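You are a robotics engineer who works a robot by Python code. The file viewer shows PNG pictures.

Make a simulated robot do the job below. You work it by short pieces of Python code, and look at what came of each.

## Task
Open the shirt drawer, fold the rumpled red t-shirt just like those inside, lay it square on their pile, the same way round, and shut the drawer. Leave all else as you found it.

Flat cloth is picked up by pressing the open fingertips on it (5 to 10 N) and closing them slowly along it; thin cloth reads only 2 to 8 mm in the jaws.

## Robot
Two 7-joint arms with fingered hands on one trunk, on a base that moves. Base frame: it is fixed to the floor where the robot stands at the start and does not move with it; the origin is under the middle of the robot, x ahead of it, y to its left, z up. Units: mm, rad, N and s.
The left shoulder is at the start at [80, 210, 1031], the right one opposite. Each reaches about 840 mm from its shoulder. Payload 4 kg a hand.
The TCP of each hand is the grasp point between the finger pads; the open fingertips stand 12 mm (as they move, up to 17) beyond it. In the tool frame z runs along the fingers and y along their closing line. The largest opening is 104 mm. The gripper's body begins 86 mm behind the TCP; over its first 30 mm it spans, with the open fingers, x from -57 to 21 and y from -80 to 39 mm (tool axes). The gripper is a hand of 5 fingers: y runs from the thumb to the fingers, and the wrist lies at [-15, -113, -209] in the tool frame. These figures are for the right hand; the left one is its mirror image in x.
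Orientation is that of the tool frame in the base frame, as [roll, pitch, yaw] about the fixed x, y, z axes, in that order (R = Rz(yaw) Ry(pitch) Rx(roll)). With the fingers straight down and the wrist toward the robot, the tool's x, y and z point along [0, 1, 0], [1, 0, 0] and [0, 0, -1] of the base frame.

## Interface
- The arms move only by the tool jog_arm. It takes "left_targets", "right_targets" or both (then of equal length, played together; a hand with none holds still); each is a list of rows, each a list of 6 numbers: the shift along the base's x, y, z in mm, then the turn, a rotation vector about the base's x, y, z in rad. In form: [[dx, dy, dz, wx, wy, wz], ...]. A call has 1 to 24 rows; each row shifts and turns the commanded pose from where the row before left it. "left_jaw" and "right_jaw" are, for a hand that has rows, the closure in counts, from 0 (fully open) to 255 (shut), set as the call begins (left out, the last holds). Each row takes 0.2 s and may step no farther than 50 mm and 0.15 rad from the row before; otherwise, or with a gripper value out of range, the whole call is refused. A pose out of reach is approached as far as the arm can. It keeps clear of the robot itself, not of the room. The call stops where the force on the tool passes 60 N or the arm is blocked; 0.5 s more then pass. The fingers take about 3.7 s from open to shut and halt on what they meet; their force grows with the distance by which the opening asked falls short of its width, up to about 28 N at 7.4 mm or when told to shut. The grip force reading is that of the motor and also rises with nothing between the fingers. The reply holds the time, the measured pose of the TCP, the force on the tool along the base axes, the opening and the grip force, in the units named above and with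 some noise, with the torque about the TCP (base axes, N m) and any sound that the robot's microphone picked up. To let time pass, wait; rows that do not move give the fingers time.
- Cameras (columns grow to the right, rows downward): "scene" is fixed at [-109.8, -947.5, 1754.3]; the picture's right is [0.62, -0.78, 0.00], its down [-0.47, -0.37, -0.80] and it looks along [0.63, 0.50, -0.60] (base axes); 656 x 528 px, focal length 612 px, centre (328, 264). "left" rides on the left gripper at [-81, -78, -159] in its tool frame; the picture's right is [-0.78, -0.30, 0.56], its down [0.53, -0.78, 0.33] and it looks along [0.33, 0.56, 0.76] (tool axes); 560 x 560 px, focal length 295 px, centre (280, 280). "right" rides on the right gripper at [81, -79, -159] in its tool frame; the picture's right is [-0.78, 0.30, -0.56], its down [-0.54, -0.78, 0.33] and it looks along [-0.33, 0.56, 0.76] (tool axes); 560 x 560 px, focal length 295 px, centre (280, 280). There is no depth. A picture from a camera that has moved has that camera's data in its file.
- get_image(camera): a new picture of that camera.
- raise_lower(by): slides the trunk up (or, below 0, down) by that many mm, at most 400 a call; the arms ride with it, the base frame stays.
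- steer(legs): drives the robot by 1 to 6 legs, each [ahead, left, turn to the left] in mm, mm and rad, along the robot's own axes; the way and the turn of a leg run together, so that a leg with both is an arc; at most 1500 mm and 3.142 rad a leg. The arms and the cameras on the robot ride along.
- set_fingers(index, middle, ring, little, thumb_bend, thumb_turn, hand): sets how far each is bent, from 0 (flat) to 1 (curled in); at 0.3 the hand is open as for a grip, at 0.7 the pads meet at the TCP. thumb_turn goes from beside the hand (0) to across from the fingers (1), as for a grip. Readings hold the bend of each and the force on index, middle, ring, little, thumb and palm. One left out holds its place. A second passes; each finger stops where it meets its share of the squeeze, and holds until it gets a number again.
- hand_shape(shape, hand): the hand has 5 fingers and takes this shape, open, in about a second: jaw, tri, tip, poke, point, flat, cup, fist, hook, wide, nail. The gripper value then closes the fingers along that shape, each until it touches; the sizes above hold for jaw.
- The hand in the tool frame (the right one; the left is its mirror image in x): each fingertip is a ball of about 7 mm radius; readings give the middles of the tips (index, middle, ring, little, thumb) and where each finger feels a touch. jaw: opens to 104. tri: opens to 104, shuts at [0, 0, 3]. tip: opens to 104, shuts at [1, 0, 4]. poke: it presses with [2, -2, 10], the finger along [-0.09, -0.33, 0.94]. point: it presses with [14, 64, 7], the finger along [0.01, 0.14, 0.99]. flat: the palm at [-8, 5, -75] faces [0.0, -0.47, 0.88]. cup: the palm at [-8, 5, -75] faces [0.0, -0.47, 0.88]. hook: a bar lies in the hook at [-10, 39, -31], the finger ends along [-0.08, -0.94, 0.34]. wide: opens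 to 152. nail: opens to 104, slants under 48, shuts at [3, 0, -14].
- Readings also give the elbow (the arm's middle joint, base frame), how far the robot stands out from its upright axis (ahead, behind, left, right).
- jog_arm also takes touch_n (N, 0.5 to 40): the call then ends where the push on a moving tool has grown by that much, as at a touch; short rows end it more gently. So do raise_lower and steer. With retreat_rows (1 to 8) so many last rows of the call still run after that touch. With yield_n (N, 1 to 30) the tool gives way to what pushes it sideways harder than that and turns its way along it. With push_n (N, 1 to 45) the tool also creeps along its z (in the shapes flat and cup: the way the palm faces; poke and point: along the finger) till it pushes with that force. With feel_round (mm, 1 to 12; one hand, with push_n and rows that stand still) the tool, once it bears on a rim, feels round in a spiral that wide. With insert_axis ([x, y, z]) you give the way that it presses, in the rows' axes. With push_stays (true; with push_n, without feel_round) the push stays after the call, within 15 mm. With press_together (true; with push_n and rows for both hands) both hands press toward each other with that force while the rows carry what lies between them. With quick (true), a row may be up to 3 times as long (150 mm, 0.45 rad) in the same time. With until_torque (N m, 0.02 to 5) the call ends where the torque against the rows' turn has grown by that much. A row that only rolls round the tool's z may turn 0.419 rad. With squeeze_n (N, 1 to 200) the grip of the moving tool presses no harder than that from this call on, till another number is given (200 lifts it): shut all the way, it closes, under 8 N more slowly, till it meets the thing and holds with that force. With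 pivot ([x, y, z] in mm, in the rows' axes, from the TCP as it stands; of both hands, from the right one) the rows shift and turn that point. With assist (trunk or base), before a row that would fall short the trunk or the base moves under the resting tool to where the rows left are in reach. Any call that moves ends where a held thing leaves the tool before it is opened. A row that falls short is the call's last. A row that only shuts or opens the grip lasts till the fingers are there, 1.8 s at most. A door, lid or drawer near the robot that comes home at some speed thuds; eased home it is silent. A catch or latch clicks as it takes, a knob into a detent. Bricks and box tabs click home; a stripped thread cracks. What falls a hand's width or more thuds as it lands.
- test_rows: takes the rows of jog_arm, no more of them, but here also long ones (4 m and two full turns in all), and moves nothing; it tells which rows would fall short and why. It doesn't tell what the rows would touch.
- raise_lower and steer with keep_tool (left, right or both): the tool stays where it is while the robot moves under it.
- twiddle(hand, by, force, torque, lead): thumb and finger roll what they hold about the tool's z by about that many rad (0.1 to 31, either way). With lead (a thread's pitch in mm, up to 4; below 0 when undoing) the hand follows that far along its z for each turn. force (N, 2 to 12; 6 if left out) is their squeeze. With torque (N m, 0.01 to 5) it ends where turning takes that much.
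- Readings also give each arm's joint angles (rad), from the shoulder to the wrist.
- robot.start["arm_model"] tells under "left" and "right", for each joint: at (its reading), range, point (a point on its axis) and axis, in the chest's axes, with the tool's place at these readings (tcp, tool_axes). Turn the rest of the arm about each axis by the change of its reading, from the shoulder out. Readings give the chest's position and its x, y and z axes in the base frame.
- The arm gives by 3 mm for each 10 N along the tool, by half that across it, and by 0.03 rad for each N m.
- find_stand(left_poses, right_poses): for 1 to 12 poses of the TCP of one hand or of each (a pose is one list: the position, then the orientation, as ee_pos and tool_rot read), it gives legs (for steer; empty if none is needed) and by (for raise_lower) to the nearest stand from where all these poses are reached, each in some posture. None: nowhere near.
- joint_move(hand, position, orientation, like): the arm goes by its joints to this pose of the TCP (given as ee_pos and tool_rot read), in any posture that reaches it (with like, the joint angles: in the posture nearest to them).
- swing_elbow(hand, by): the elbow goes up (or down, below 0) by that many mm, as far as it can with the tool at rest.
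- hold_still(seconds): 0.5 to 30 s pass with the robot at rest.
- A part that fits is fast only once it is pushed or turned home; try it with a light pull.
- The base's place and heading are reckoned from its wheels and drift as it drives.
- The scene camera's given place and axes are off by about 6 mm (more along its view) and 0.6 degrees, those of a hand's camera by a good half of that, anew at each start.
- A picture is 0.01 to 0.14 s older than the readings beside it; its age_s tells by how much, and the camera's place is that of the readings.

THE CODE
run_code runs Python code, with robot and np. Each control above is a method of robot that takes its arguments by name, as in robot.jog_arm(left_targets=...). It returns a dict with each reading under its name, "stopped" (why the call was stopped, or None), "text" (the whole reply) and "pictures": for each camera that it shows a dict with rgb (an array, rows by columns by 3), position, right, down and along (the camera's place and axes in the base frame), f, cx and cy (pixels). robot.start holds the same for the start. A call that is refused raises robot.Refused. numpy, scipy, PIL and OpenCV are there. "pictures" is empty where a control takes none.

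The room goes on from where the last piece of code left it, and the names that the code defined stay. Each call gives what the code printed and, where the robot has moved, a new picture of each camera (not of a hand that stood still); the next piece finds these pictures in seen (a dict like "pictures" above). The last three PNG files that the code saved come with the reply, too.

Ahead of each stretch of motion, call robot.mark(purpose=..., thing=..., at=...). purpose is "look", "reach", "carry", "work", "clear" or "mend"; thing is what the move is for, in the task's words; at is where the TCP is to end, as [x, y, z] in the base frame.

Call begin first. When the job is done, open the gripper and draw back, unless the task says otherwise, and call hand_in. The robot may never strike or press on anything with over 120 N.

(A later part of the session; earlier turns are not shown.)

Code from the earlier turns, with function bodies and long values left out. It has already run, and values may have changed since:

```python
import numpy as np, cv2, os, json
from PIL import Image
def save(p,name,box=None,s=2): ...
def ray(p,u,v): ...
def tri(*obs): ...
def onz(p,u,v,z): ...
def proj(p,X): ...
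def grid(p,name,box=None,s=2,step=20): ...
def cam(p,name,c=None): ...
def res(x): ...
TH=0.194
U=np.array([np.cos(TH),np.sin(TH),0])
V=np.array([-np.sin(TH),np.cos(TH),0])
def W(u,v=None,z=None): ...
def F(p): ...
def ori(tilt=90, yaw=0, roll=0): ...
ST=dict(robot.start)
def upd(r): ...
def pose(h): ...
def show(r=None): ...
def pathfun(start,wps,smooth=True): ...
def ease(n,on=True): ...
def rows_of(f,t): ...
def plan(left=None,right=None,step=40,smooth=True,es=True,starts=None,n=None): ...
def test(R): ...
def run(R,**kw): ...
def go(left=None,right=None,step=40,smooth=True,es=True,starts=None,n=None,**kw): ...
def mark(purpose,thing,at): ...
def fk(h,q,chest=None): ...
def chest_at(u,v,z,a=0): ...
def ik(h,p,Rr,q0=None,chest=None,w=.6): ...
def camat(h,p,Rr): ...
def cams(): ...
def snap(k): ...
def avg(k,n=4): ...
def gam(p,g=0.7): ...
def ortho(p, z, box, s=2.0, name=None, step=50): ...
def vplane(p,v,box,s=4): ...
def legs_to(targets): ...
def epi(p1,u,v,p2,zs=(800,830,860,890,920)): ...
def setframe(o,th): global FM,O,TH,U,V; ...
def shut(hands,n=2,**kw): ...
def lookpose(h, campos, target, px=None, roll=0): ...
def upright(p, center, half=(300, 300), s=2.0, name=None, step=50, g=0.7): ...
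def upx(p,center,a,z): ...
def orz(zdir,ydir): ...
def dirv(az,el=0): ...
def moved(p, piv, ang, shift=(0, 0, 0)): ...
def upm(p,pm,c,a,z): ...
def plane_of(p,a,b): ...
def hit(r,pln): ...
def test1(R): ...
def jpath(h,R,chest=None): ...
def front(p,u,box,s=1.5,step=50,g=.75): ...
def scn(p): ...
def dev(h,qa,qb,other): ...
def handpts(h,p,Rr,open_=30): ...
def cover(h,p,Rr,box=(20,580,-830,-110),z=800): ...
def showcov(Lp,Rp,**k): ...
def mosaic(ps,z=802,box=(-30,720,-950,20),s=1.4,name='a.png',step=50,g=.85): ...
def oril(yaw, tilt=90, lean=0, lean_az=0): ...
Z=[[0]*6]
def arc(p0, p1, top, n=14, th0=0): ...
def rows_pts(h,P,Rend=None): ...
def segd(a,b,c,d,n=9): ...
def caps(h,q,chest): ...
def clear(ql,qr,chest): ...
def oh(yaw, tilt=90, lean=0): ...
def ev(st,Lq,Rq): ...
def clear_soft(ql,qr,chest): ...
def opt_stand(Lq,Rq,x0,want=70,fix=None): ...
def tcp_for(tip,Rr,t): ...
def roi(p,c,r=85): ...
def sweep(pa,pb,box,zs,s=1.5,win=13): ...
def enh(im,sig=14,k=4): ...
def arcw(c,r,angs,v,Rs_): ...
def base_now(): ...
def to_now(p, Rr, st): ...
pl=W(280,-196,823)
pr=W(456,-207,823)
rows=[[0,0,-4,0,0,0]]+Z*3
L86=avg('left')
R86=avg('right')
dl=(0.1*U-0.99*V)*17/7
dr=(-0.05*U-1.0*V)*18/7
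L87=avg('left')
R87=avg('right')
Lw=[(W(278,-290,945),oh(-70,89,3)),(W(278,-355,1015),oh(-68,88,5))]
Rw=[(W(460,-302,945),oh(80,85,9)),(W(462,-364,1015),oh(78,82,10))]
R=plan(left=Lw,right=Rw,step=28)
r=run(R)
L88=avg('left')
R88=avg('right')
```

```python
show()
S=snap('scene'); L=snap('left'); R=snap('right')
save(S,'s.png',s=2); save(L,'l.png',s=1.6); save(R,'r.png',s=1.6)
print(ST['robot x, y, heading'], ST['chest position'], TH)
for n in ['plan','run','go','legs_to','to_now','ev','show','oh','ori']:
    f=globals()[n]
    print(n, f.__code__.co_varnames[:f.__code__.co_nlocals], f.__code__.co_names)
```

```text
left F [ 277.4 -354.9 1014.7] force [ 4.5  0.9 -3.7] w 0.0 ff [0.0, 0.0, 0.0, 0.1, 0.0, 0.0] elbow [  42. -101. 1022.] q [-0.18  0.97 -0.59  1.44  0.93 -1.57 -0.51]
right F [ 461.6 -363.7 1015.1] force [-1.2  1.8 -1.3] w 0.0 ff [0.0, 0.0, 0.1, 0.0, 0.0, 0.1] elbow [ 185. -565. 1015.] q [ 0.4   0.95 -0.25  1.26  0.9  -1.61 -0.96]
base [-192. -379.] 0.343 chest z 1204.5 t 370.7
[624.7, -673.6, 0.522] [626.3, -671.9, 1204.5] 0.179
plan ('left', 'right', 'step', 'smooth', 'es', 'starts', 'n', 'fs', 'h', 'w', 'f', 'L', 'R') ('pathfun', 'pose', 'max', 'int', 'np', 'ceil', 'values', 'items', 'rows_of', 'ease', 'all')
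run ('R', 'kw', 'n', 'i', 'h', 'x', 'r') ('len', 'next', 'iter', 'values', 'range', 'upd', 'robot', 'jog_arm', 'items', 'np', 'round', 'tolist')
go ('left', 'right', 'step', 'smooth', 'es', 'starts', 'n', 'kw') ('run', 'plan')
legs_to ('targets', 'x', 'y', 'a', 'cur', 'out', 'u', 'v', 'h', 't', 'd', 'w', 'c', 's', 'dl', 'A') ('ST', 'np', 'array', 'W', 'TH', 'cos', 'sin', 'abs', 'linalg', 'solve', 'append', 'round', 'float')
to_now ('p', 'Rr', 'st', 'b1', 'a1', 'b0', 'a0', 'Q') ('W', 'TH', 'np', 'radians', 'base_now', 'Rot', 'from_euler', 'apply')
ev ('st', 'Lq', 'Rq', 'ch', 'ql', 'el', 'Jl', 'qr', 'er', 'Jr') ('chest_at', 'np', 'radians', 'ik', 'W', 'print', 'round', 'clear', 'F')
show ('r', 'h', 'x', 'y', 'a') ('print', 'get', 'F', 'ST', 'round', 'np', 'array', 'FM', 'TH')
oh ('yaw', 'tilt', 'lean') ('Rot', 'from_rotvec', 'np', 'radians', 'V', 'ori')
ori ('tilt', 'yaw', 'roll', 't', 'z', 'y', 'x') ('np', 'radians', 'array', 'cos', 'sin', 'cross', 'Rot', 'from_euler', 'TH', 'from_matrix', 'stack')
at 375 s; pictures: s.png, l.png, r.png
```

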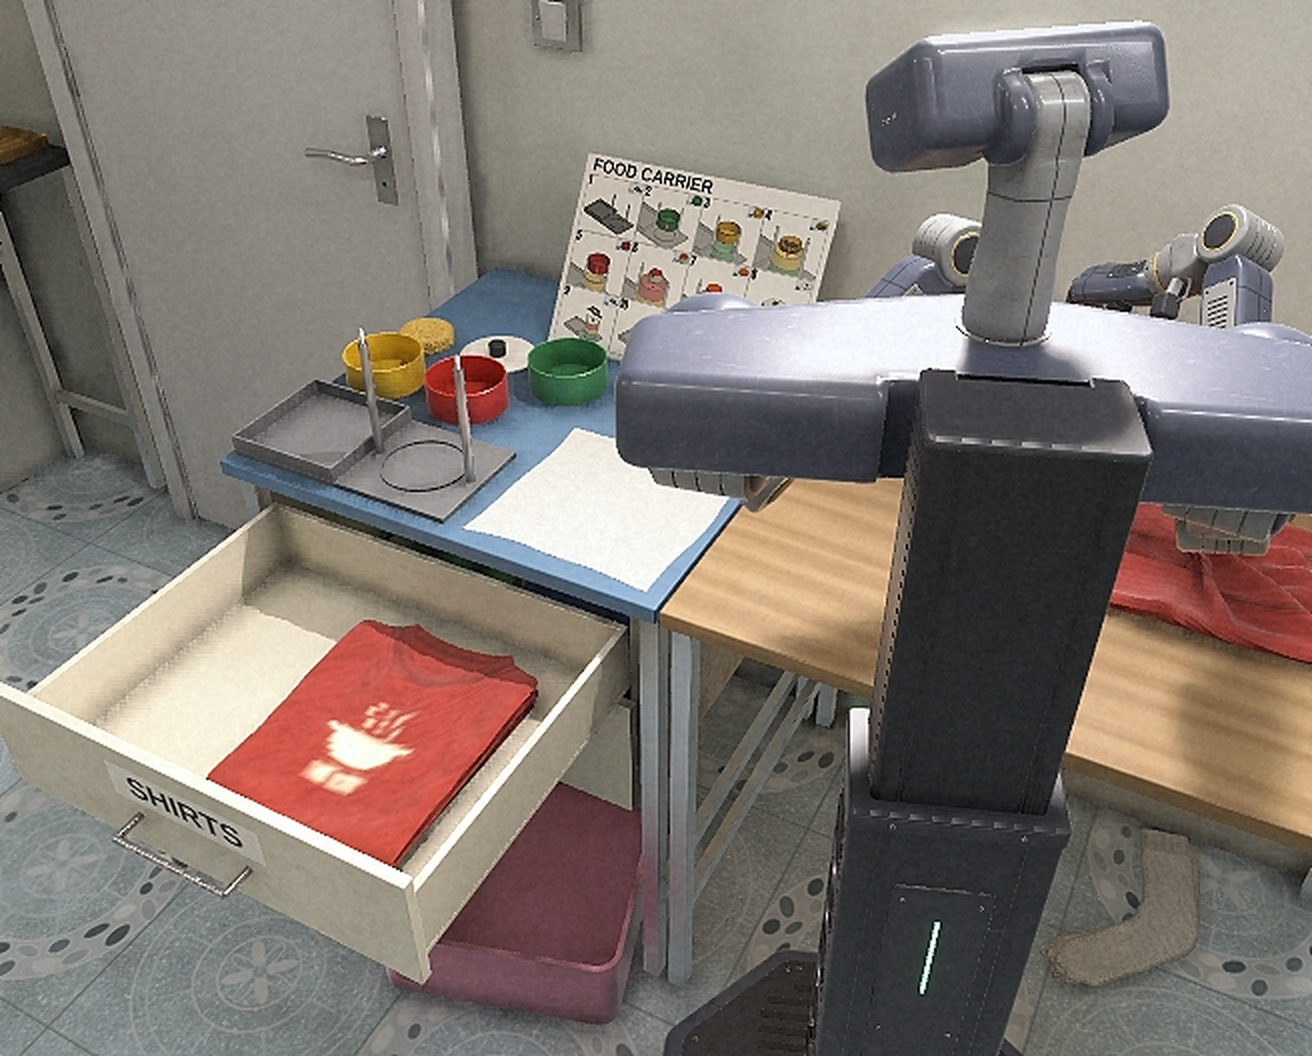

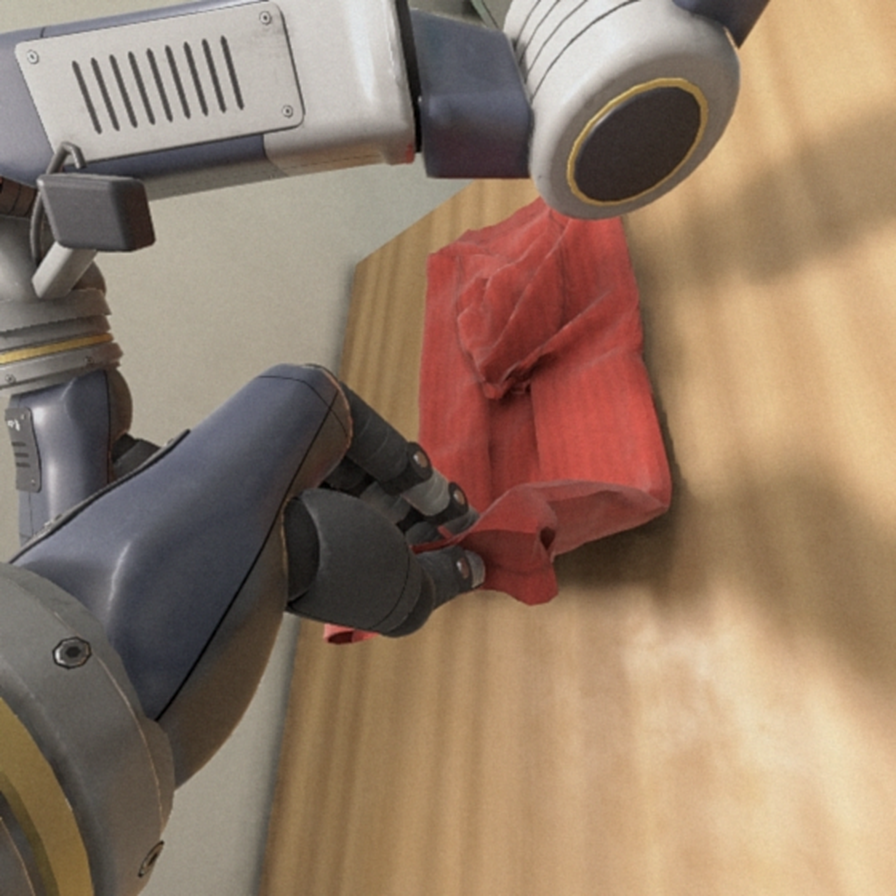

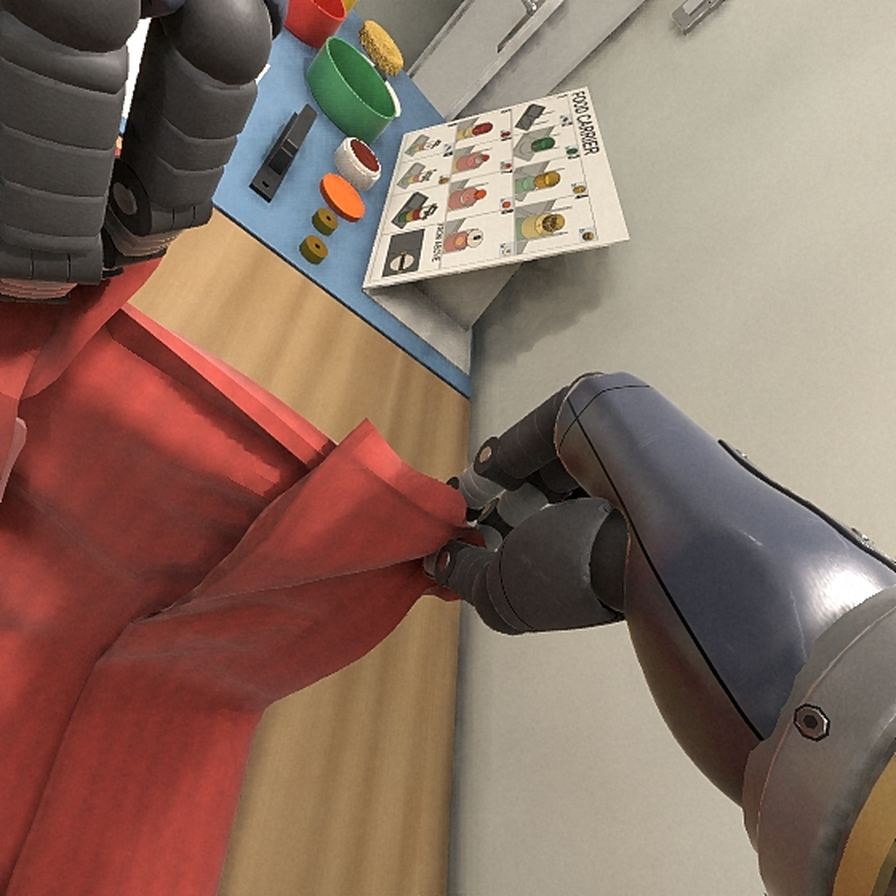

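```python
for st in [(-192,-600,1204,19.7)]:
    ev(st,((277,-576,1015),oh(-68,88,5)),((462,-585,1015),oh(78,82,10)))
    ev(st,((277,-655,925),oh(-66,92,2)),((464,-660,925),oh(78,81,11)))
    ev(st,((277,-731,830),oh(-65,95)),((465,-732,830),oh(78,80,12)))
    ev(st,((277,-770,835),oh(-65,95)),((465,-772,835),oh(78,80,12)))
print(legs_to([(-192,-600,0.343)]))
```

```text
(-192, -600, 1204, 19.7) L [-0.17  0.97 -0.58  1.44  0.94 -1.57 -0.52] 0.0 R [ 0.39  0.95 -0.25  1.24  0.9  -1.6  -0.97] 0.0 clr (39, 'hand', 'cam') elb [  43. -324. 1021.] [ 186. -788. 1015.]
(-192, -600, 1204, 19.7) L [-0.36  0.92 -0.68  1.22  0.8  -1.37 -0.44] 0.0 R [ 0.54  0.77 -0.22  1.2   0.93 -1.55 -1.27] 0.0 clr (30, 'hand', 'cam') elb [  40. -368. 1010.] [ 143. -814.  976.]
(-192, -600, 1204, 19.7) L [-0.61  0.95 -0.7   0.81  0.78 -1.1  -0.42] 0.0 R [ 0.66  0.69 -0.17  0.98  0.97 -1.47 -1.63] 0.0 clr (21, 'hand', 'cam') elb [  41. -426. 1017.] [ 118. -830.  960.]
(-192, -600, 1204, 19.7) L [-0.73  1.03 -0.69  0.66  0.79 -1.05 -0.4 ] 0.0 R [ 0.73  0.73 -0.16  0.93  0.98 -1.53 -1.69] 0.0 clr (22, 'hand', 'cam') elb [  47. -457. 1037.] [ 123. -845.  968.]
[[-74.1, -208.6, 0.0]]
at 375 s; pictures: none, as the robot has not moved
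```

```python
mark('work','red t-shirt: fold the hem up to the collar',W(277,-731,830))
r=upd(robot.steer(legs=legs_to([(-192,-600,0.343)])))
show(r)
S=snap('scene'); L=snap('left'); R=snap('right')
save(S,'s.png',s=2); save(L,'l.png',s=1.6); save(R,'r.png',s=1.6)
```

```text
stopped: None
left F [ 276.7 -572.9 1014.8] force [ 4.9 -0.3 -2.7] w 0.0 ff [0.0, 0.0, 0.0, 0.1, 0.1, 0.0] elbow [  42. -319. 1022.] q [-0.18  0.97 -0.59  1.44  0.93 -1.57 -0.51]
right F [ 461.1 -581.5 1015. ] force [-1.3  1.1 -0.7] w 0.0 ff [0.0, 0.0, 0.1, 0.0, 0.0, 0.0] elbow [ 184. -783. 1015.] q [ 0.4   0.95 -0.25  1.26  0.9  -1.61 -0.96]
base [-194. -594.] 0.347 chest z 1204.5 t 377.3
at 378 s; pictures: scene, right, left, s.png, l.png, r.png
```

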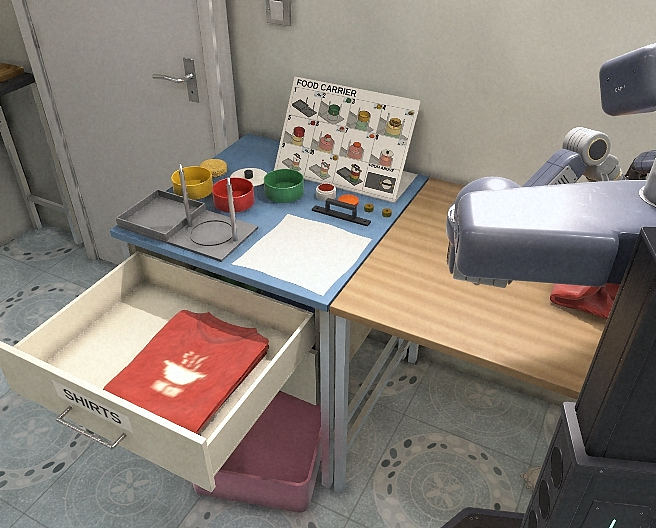

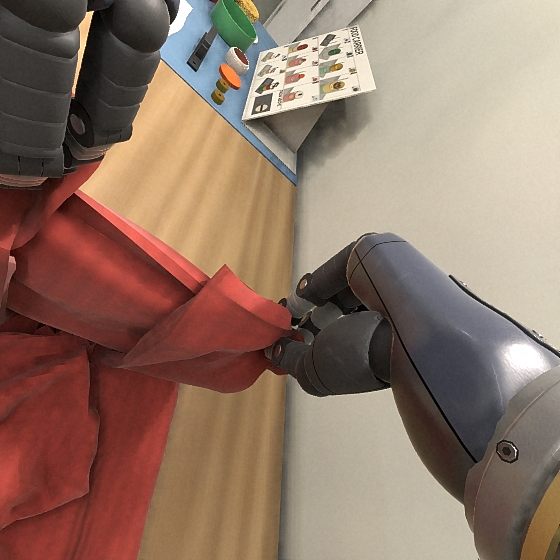

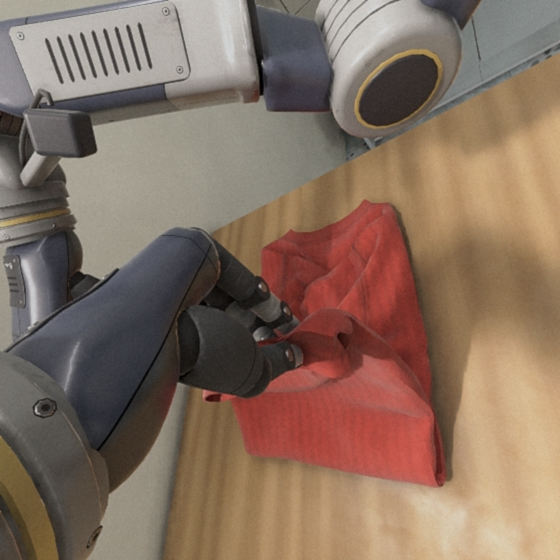

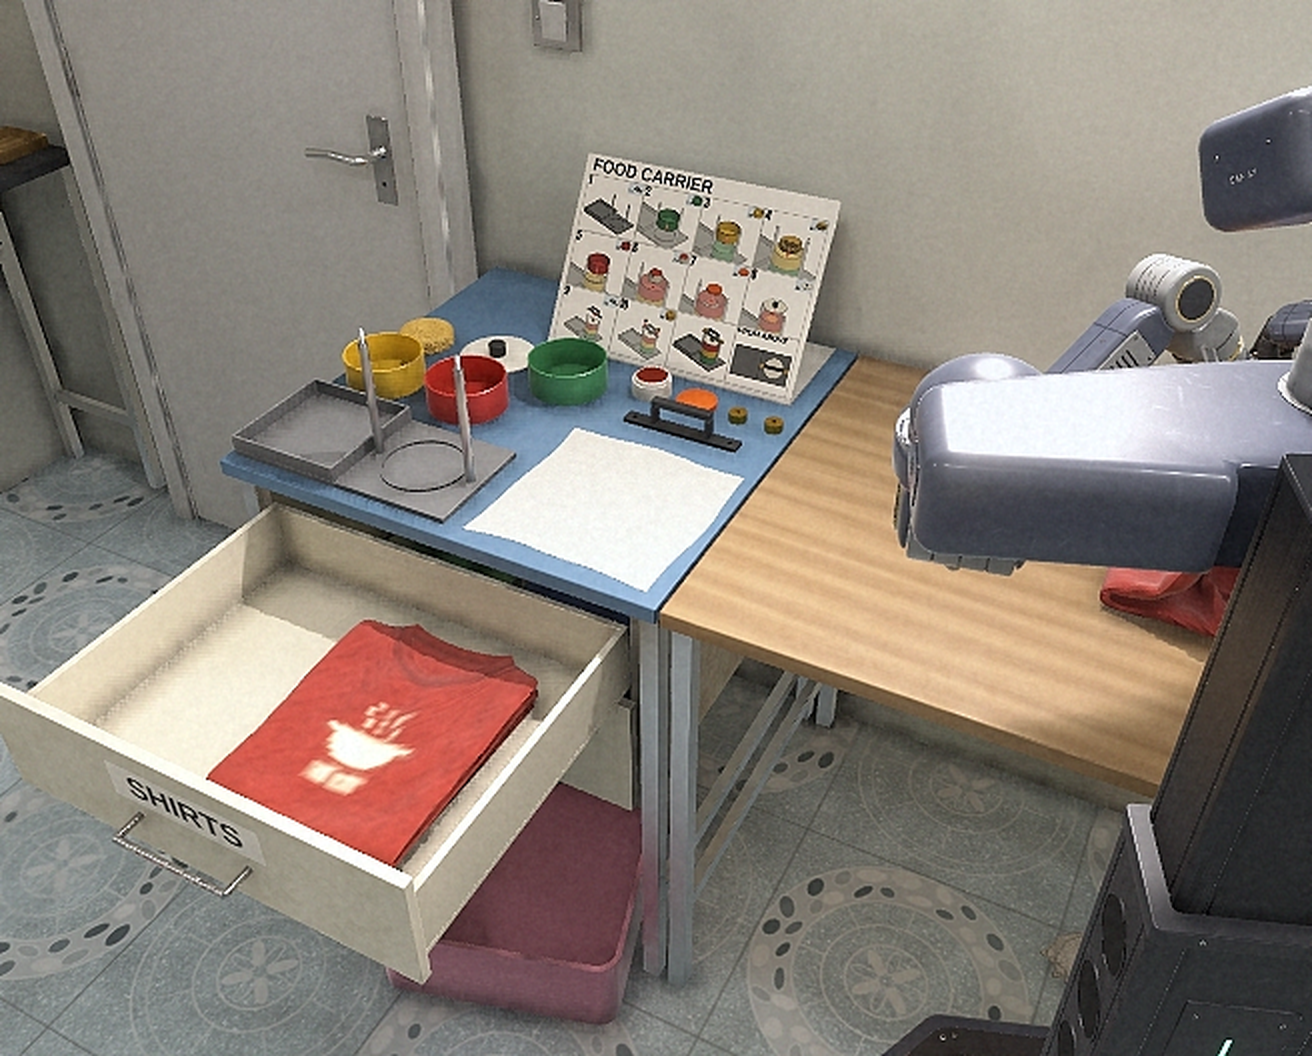

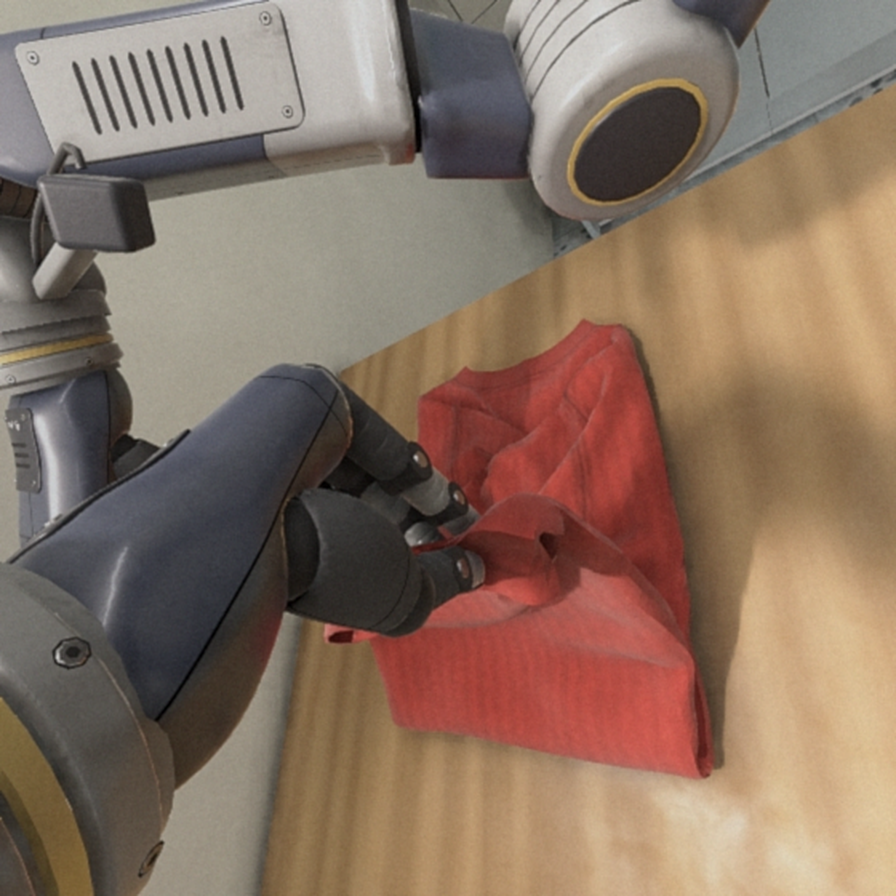

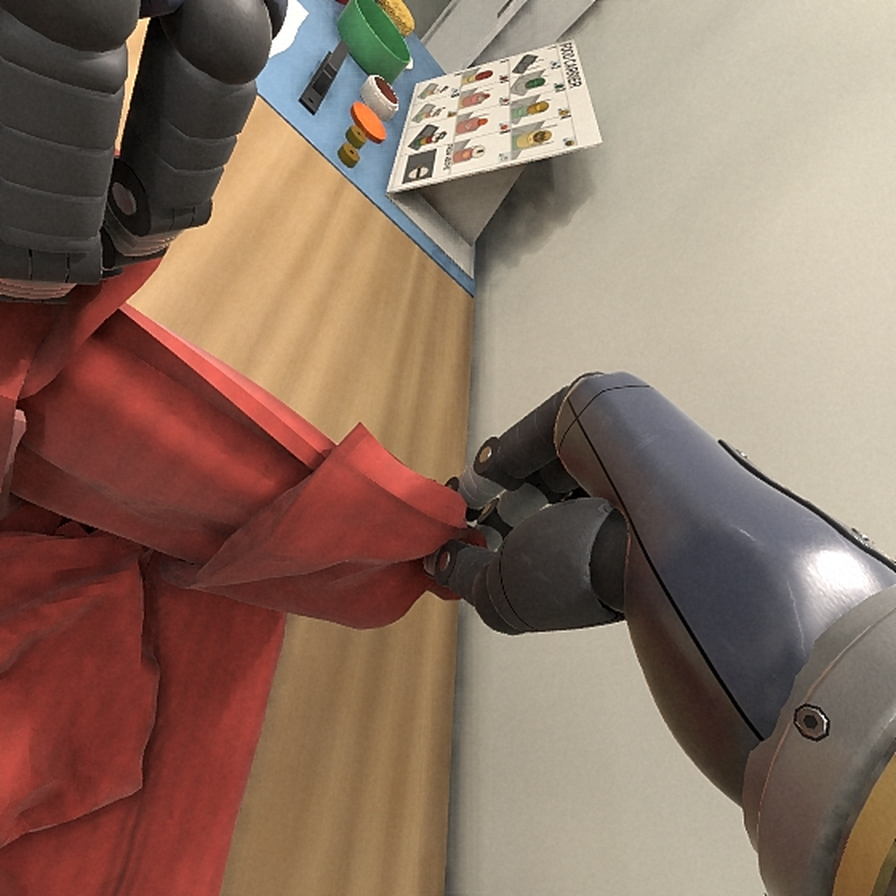

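```python
L=avg('left')
for nm,(a,b),z in [('neck near',(586,321),802),('sh near',(627,327),803),('neck far',(467,368),802),('sh far',(420,396),804),('fold near',(710,772),808),('fold far',(393,722),812),('crease near mid',(690,600),803)]:
    print(nm, F(onz(L,a/1.6,b/1.6,z)).round())
for (a,b) in [(340,372),(560,258),(895,90)]:
    print('table edge',F(onz(L,a/1.6,b/1.6,798)).round())
mosaic([L],803,box=(150,620,-950,-380),s=1.8,name='a.png')
```

```text
neck near [ 289. -827.  802.]
sh near [ 253. -801.  803.]
neck far [ 433. -831.  802.]
sh far [ 503. -818.  804.]
fold near [ 243. -472.  808.]
fold far [ 502. -474.  812.]
crease near mid [ 239. -568.  803.]
table edge [ 684. -927.  798.]
table edge [ 312. -926.  798.]
table edge [  42. -919.  798.]
at 382 s; pictures: a.png
```

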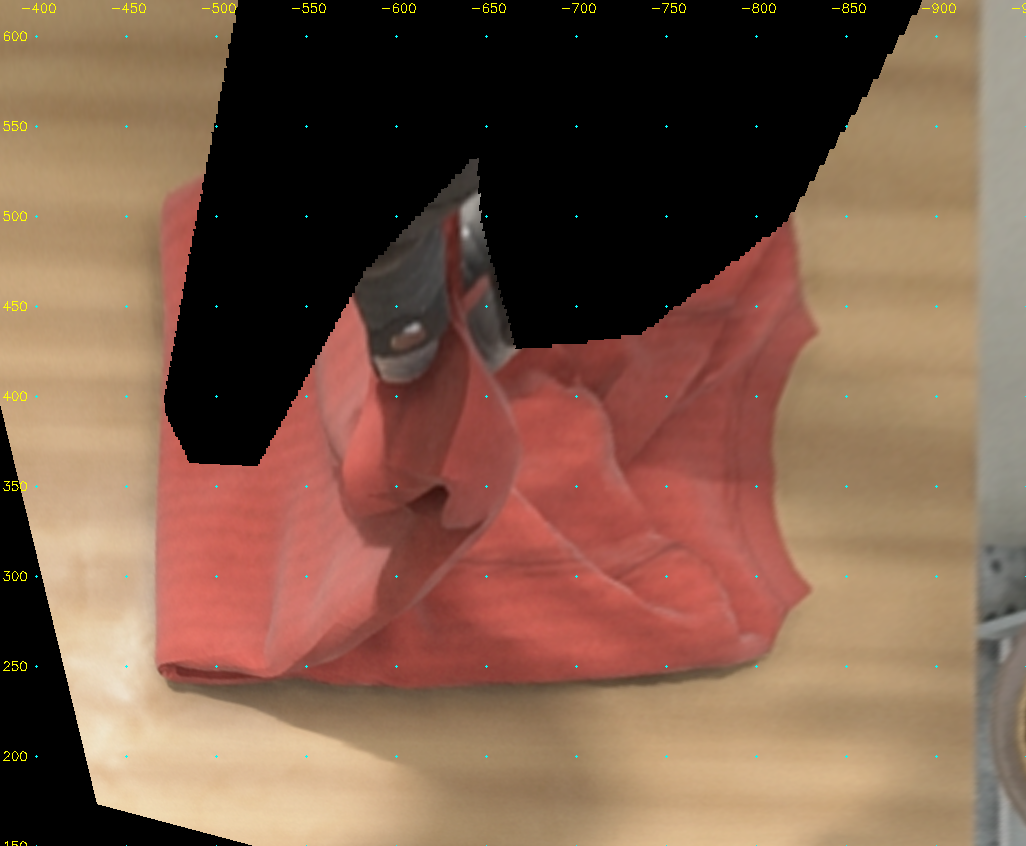

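```python
mark('work','red t-shirt: fold the hem up to the collar',W(277,-728,835))
Rw=plan(left=[(W(277,-660,935),oh(-66,92,2)),(W(277,-725,842),oh(-65,95))],right=[(W(463,-664,935),oh(78,81,11)),(W(465,-727,842),oh(78,80,12))],step=22)
print(len(Rw['left']) if 'left' in Rw else {k:len(v) for k,v in Rw.items()})
print(test1(Rw))
```

```text
12
every row is in reach
at 382 s; pictures: scene
```

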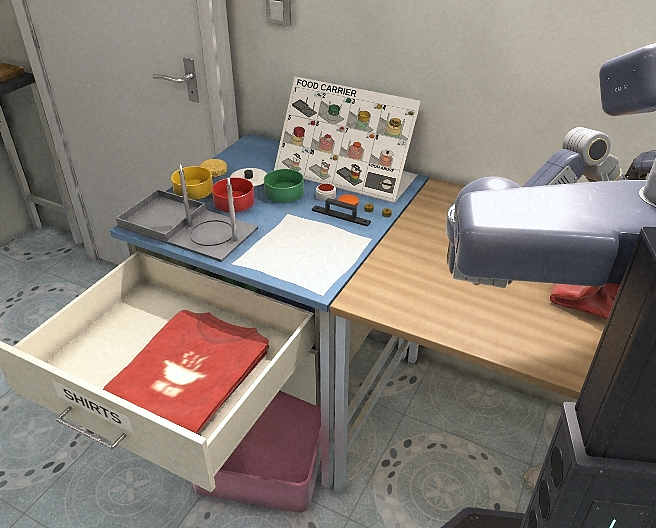

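```python
r=run(Rw); show(r)
L=avg('left'); R=avg('right')
save(L,'l.png',s=1.8); save(R,'r.png',s=1.8)
mosaic([L,R],806,box=(150,620,-950,-380),s=1.8,name='a.png')
```

```text
stopped: None
left F [ 277.1 -724.9  841.8] force [ 4.9  1.1 -1.7] w 0.0 ff [0.0, 0.0, 0.1, 0.0, 0.1, 0.1] elbow [  39. -419. 1018.] q [-0.61  0.95 -0.69  0.85  0.75 -1.14 -0.4 ]
right F [ 464.2 -726.9  842.2] force [-0.8  0.8 -0.4] w 0.0 ff [0.0, 0.0, 0.0, 0.0, 0.1, 0.1] elbow [ 117. -824.  960.] q [ 0.67  0.69 -0.17  1.04  0.96 -1.5  -1.59]
base [-194. -594.] 0.347 chest z 1204.5 t 386.7
at 388 s; pictures: scene, right, left, l.png, r.png, a.png
```

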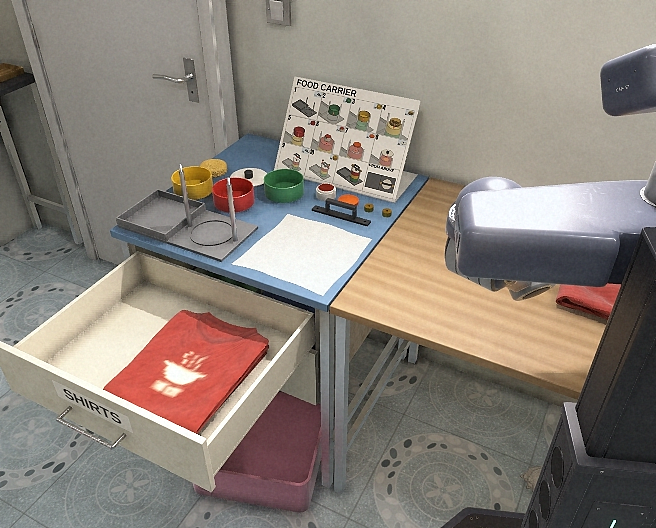

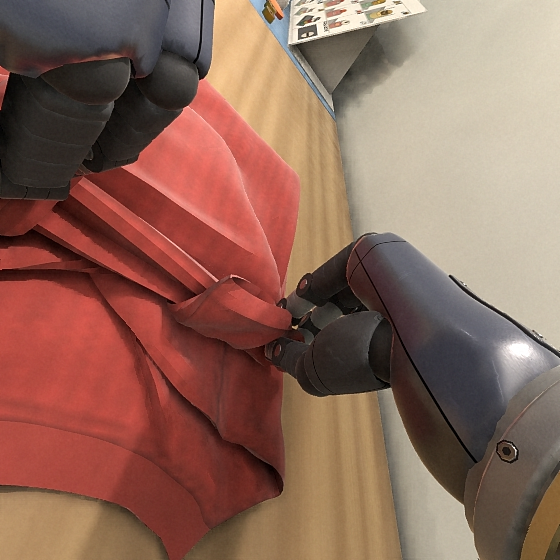

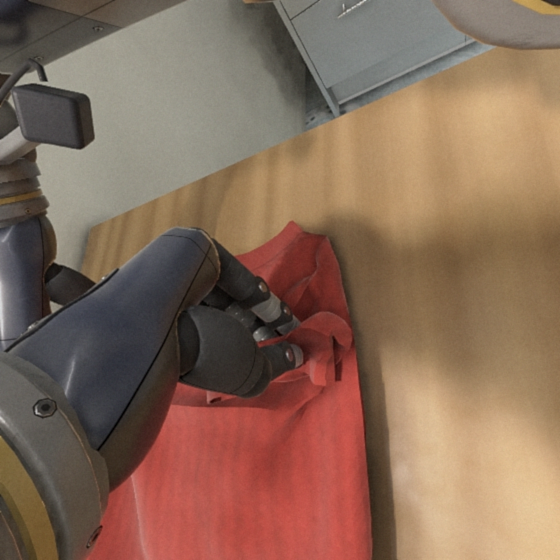

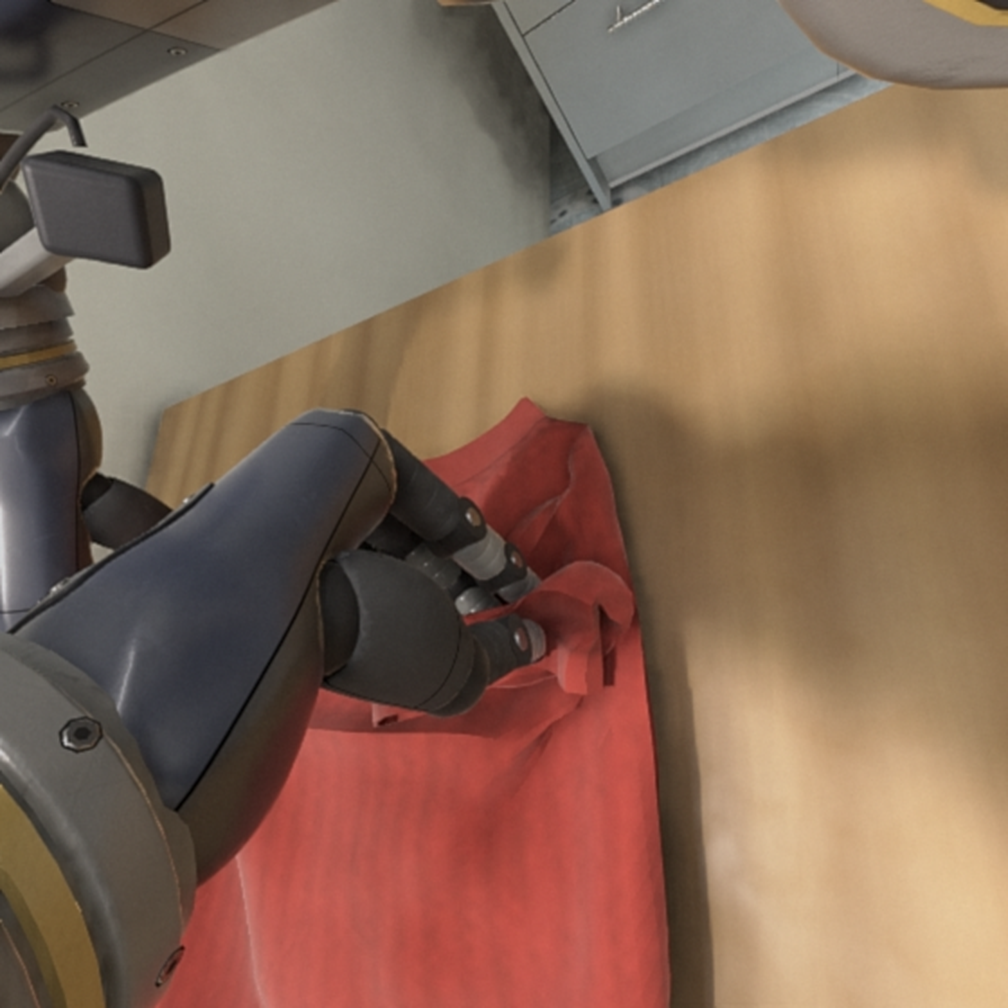

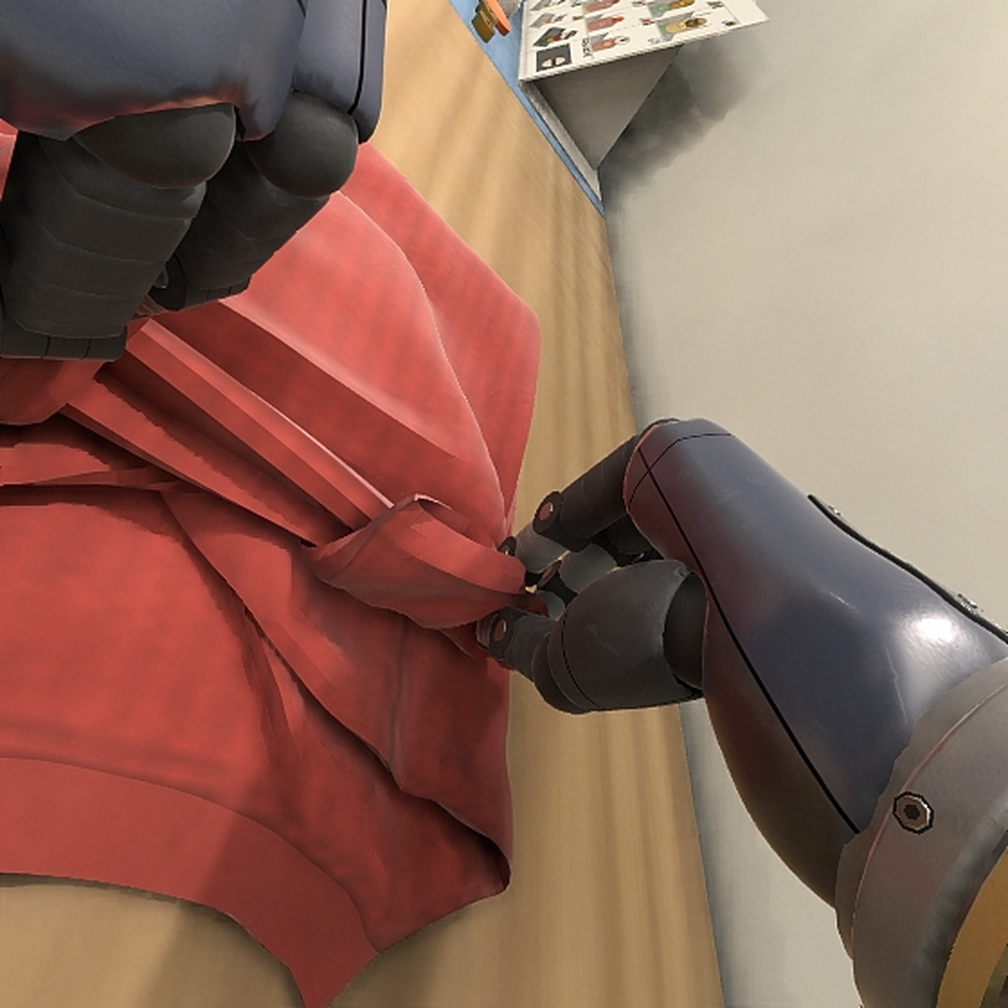

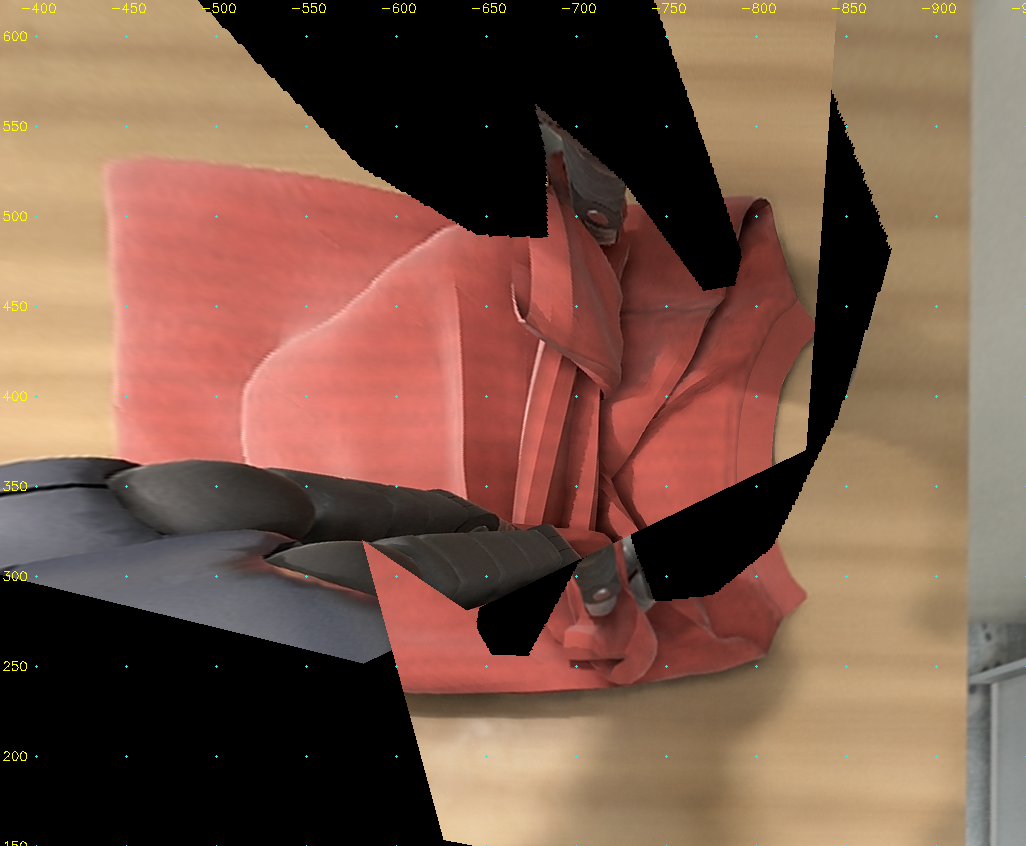

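```python
Lh,Rh=L,R
for k,v in list(globals().items()):
    if isinstance(v,dict) and 'rgb' in v and 'position' in v:
        print(k, F(np.array(v['position'])).round(), v['rgb'].shape, [x for x in v.keys() if x not in ('rgb','position','right','down','along','f','cx','cy')])
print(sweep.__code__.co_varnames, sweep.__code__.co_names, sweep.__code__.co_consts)
```

```text
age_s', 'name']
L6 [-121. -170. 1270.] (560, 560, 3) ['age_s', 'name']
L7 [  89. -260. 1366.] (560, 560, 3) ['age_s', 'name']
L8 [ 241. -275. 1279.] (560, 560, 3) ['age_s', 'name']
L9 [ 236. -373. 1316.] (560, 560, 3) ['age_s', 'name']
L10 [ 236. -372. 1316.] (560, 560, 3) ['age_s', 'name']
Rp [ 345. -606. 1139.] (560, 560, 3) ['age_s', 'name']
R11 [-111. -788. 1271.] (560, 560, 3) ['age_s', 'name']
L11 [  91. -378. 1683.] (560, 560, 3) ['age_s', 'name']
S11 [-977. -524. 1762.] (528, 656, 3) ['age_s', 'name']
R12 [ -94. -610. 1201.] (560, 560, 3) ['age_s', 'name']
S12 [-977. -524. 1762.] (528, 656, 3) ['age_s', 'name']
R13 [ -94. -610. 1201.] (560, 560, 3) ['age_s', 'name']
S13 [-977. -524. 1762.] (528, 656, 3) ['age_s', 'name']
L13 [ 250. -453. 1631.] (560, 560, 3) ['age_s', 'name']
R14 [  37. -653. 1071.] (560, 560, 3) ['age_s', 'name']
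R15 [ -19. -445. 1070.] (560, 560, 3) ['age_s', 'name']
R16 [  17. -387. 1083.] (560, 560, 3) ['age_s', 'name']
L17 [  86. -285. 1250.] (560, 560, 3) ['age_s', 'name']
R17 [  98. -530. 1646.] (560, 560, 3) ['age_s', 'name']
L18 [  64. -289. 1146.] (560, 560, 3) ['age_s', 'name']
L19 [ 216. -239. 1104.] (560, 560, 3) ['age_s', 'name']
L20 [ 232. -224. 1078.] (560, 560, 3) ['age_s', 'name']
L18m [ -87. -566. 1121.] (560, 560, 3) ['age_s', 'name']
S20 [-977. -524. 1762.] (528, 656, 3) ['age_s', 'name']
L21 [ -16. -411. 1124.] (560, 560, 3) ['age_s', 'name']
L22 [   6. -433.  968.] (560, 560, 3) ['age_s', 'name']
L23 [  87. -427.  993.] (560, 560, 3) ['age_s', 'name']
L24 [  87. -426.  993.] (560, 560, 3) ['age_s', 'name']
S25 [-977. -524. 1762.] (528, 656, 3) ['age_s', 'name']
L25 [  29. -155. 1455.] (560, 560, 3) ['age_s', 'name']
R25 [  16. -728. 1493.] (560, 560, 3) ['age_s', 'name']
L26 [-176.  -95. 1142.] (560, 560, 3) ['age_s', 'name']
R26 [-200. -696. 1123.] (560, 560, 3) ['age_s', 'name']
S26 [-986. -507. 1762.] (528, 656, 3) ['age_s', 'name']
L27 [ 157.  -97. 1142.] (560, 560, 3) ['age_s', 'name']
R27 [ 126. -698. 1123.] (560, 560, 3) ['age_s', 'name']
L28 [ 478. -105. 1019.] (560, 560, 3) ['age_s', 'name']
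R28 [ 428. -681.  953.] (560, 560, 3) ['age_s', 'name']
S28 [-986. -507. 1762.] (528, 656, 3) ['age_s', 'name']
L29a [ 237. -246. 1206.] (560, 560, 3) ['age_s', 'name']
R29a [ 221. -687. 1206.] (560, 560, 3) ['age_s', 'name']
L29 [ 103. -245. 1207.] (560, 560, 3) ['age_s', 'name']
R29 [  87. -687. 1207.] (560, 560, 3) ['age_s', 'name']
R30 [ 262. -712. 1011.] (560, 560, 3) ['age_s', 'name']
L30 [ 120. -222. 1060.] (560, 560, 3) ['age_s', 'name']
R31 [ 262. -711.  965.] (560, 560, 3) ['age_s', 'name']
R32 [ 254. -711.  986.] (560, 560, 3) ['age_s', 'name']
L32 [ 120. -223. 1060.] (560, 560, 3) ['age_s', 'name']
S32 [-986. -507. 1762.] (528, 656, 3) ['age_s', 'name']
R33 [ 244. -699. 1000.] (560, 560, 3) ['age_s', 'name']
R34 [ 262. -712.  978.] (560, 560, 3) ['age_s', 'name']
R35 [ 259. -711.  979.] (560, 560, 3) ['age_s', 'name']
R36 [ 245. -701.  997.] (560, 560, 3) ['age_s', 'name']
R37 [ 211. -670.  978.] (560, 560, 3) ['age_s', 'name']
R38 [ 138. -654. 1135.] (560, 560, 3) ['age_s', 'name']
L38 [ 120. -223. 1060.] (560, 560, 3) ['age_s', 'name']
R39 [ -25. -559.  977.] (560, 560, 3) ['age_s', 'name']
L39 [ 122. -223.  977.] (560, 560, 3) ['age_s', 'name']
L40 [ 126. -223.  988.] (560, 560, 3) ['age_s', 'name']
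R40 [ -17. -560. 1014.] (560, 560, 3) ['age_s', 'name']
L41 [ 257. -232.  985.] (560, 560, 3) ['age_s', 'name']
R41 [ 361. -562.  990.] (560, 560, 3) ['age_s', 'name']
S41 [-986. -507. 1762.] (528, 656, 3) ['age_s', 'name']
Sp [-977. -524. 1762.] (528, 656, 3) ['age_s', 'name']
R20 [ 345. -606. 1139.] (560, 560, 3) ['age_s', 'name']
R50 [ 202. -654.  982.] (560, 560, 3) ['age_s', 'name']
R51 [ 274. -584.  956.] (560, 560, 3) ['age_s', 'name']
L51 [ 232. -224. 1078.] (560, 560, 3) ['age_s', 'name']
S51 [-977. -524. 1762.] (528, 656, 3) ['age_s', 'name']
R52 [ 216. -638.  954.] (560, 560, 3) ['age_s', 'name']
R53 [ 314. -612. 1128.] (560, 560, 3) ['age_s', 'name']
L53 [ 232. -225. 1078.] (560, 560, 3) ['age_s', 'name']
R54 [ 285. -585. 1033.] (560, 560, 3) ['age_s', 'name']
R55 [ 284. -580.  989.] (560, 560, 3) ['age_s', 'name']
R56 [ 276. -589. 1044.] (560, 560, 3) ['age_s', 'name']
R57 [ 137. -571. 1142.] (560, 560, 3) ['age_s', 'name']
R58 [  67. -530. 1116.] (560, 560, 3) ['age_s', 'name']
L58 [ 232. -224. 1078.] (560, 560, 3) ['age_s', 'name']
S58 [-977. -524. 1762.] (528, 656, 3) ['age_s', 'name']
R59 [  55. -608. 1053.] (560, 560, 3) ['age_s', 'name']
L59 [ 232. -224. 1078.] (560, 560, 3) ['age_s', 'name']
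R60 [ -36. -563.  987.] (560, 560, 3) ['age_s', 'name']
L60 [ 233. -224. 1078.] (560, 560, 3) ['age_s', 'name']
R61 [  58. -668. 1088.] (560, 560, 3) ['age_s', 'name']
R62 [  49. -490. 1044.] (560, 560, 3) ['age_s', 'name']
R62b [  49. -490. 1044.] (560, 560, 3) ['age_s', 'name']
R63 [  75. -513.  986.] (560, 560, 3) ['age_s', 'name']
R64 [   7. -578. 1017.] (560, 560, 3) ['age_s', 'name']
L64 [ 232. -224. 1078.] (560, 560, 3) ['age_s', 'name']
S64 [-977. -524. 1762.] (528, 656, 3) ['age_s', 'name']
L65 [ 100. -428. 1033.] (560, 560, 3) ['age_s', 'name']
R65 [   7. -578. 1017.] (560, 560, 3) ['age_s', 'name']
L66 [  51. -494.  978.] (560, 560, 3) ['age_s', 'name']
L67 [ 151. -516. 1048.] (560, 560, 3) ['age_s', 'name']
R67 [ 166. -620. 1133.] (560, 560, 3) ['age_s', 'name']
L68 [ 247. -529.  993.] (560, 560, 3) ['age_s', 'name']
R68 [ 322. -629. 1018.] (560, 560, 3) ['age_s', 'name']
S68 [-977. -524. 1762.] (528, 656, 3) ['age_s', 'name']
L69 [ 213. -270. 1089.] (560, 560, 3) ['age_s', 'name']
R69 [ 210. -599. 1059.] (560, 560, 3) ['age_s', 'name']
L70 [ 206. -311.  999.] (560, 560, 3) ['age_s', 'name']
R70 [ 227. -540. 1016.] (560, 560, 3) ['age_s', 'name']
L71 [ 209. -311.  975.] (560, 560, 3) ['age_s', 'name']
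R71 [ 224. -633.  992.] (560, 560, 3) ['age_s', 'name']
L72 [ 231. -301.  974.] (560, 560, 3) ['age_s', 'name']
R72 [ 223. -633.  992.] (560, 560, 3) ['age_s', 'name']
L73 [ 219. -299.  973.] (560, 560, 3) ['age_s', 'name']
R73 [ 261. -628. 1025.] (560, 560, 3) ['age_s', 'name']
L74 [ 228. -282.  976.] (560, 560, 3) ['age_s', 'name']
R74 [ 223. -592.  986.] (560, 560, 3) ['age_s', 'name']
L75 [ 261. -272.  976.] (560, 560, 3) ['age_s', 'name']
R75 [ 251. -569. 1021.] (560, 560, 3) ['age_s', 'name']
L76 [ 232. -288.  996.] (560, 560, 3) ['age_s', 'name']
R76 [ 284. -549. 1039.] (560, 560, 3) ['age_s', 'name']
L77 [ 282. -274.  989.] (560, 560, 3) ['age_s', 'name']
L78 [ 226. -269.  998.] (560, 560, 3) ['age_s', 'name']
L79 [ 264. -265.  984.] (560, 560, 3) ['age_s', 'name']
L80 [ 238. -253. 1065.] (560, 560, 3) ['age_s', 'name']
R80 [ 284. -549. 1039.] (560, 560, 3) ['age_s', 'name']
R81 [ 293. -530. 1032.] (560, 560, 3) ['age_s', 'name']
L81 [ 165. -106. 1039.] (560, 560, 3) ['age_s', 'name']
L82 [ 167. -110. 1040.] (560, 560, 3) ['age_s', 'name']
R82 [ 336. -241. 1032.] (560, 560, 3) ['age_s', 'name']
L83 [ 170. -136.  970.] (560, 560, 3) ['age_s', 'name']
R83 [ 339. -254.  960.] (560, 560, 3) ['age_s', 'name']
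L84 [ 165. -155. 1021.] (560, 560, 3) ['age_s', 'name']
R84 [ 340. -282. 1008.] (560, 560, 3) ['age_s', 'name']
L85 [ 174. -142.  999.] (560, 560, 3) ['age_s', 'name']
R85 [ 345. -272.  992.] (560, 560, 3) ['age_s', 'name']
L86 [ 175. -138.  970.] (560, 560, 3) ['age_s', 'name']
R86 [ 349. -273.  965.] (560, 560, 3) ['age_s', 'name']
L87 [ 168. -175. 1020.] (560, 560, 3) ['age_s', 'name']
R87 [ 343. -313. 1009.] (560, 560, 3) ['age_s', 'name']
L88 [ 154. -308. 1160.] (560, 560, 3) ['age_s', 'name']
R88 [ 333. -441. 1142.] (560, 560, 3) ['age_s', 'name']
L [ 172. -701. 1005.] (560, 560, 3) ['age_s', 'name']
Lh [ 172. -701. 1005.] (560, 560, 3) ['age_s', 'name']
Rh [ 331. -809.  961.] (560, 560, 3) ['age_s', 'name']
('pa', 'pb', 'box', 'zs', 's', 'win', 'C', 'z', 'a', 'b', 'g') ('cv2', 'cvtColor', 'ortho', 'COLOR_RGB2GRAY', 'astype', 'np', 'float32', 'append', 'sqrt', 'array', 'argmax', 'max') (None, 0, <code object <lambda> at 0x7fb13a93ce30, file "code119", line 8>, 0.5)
at 388 s; pictures: none, as the robot has not moved
```

```python
r=go(left=[(W(277,-731,836),oh(-65,95))],right=[(W(465,-733,836),oh(78,80,12))],n=2)
mark('clear','red t-shirt: let go of the hem',W(277,-731,836))
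r=upd(robot.jog_arm(left_targets=[[0]*6]*3,right_targets=[[0]*6]*3,left_jaw=200,right_jaw=200)); show(r)
L=avg('left'); R=avg('right'); L90,R90=L,R
save(L,'l.png',box=(180,180,460,460),s=3.5); save(R,'r.png',box=(0,120,400,520),s=2.5)
```

```text
stopped: None
left F [ 276.9 -731.2  836.2] force [ 2.8 -0.1 -3.4] w 19.9 ff [0.0, 0.0, 0.0, 0.0, 0.0, 0.0] elbow [  40. -424. 1019.] q [-0.63  0.96 -0.68  0.81  0.76 -1.12 -0.41]
right F [ 465.6 -732.9  835.4] force [ 0.2 -0.5  0.1] w 21.8 ff [0.0, 0.1, 0.0, 0.1, 0.0, 0.1] elbow [ 117. -826.  961.] q [ 0.68  0.7  -0.17  1.    0.97 -1.5  -1.63]
base [-194. -594.] 0.347 chest z 1204.5 t 390.0
at 391 s; pictures: scene, right, left, l.png, r.png
```

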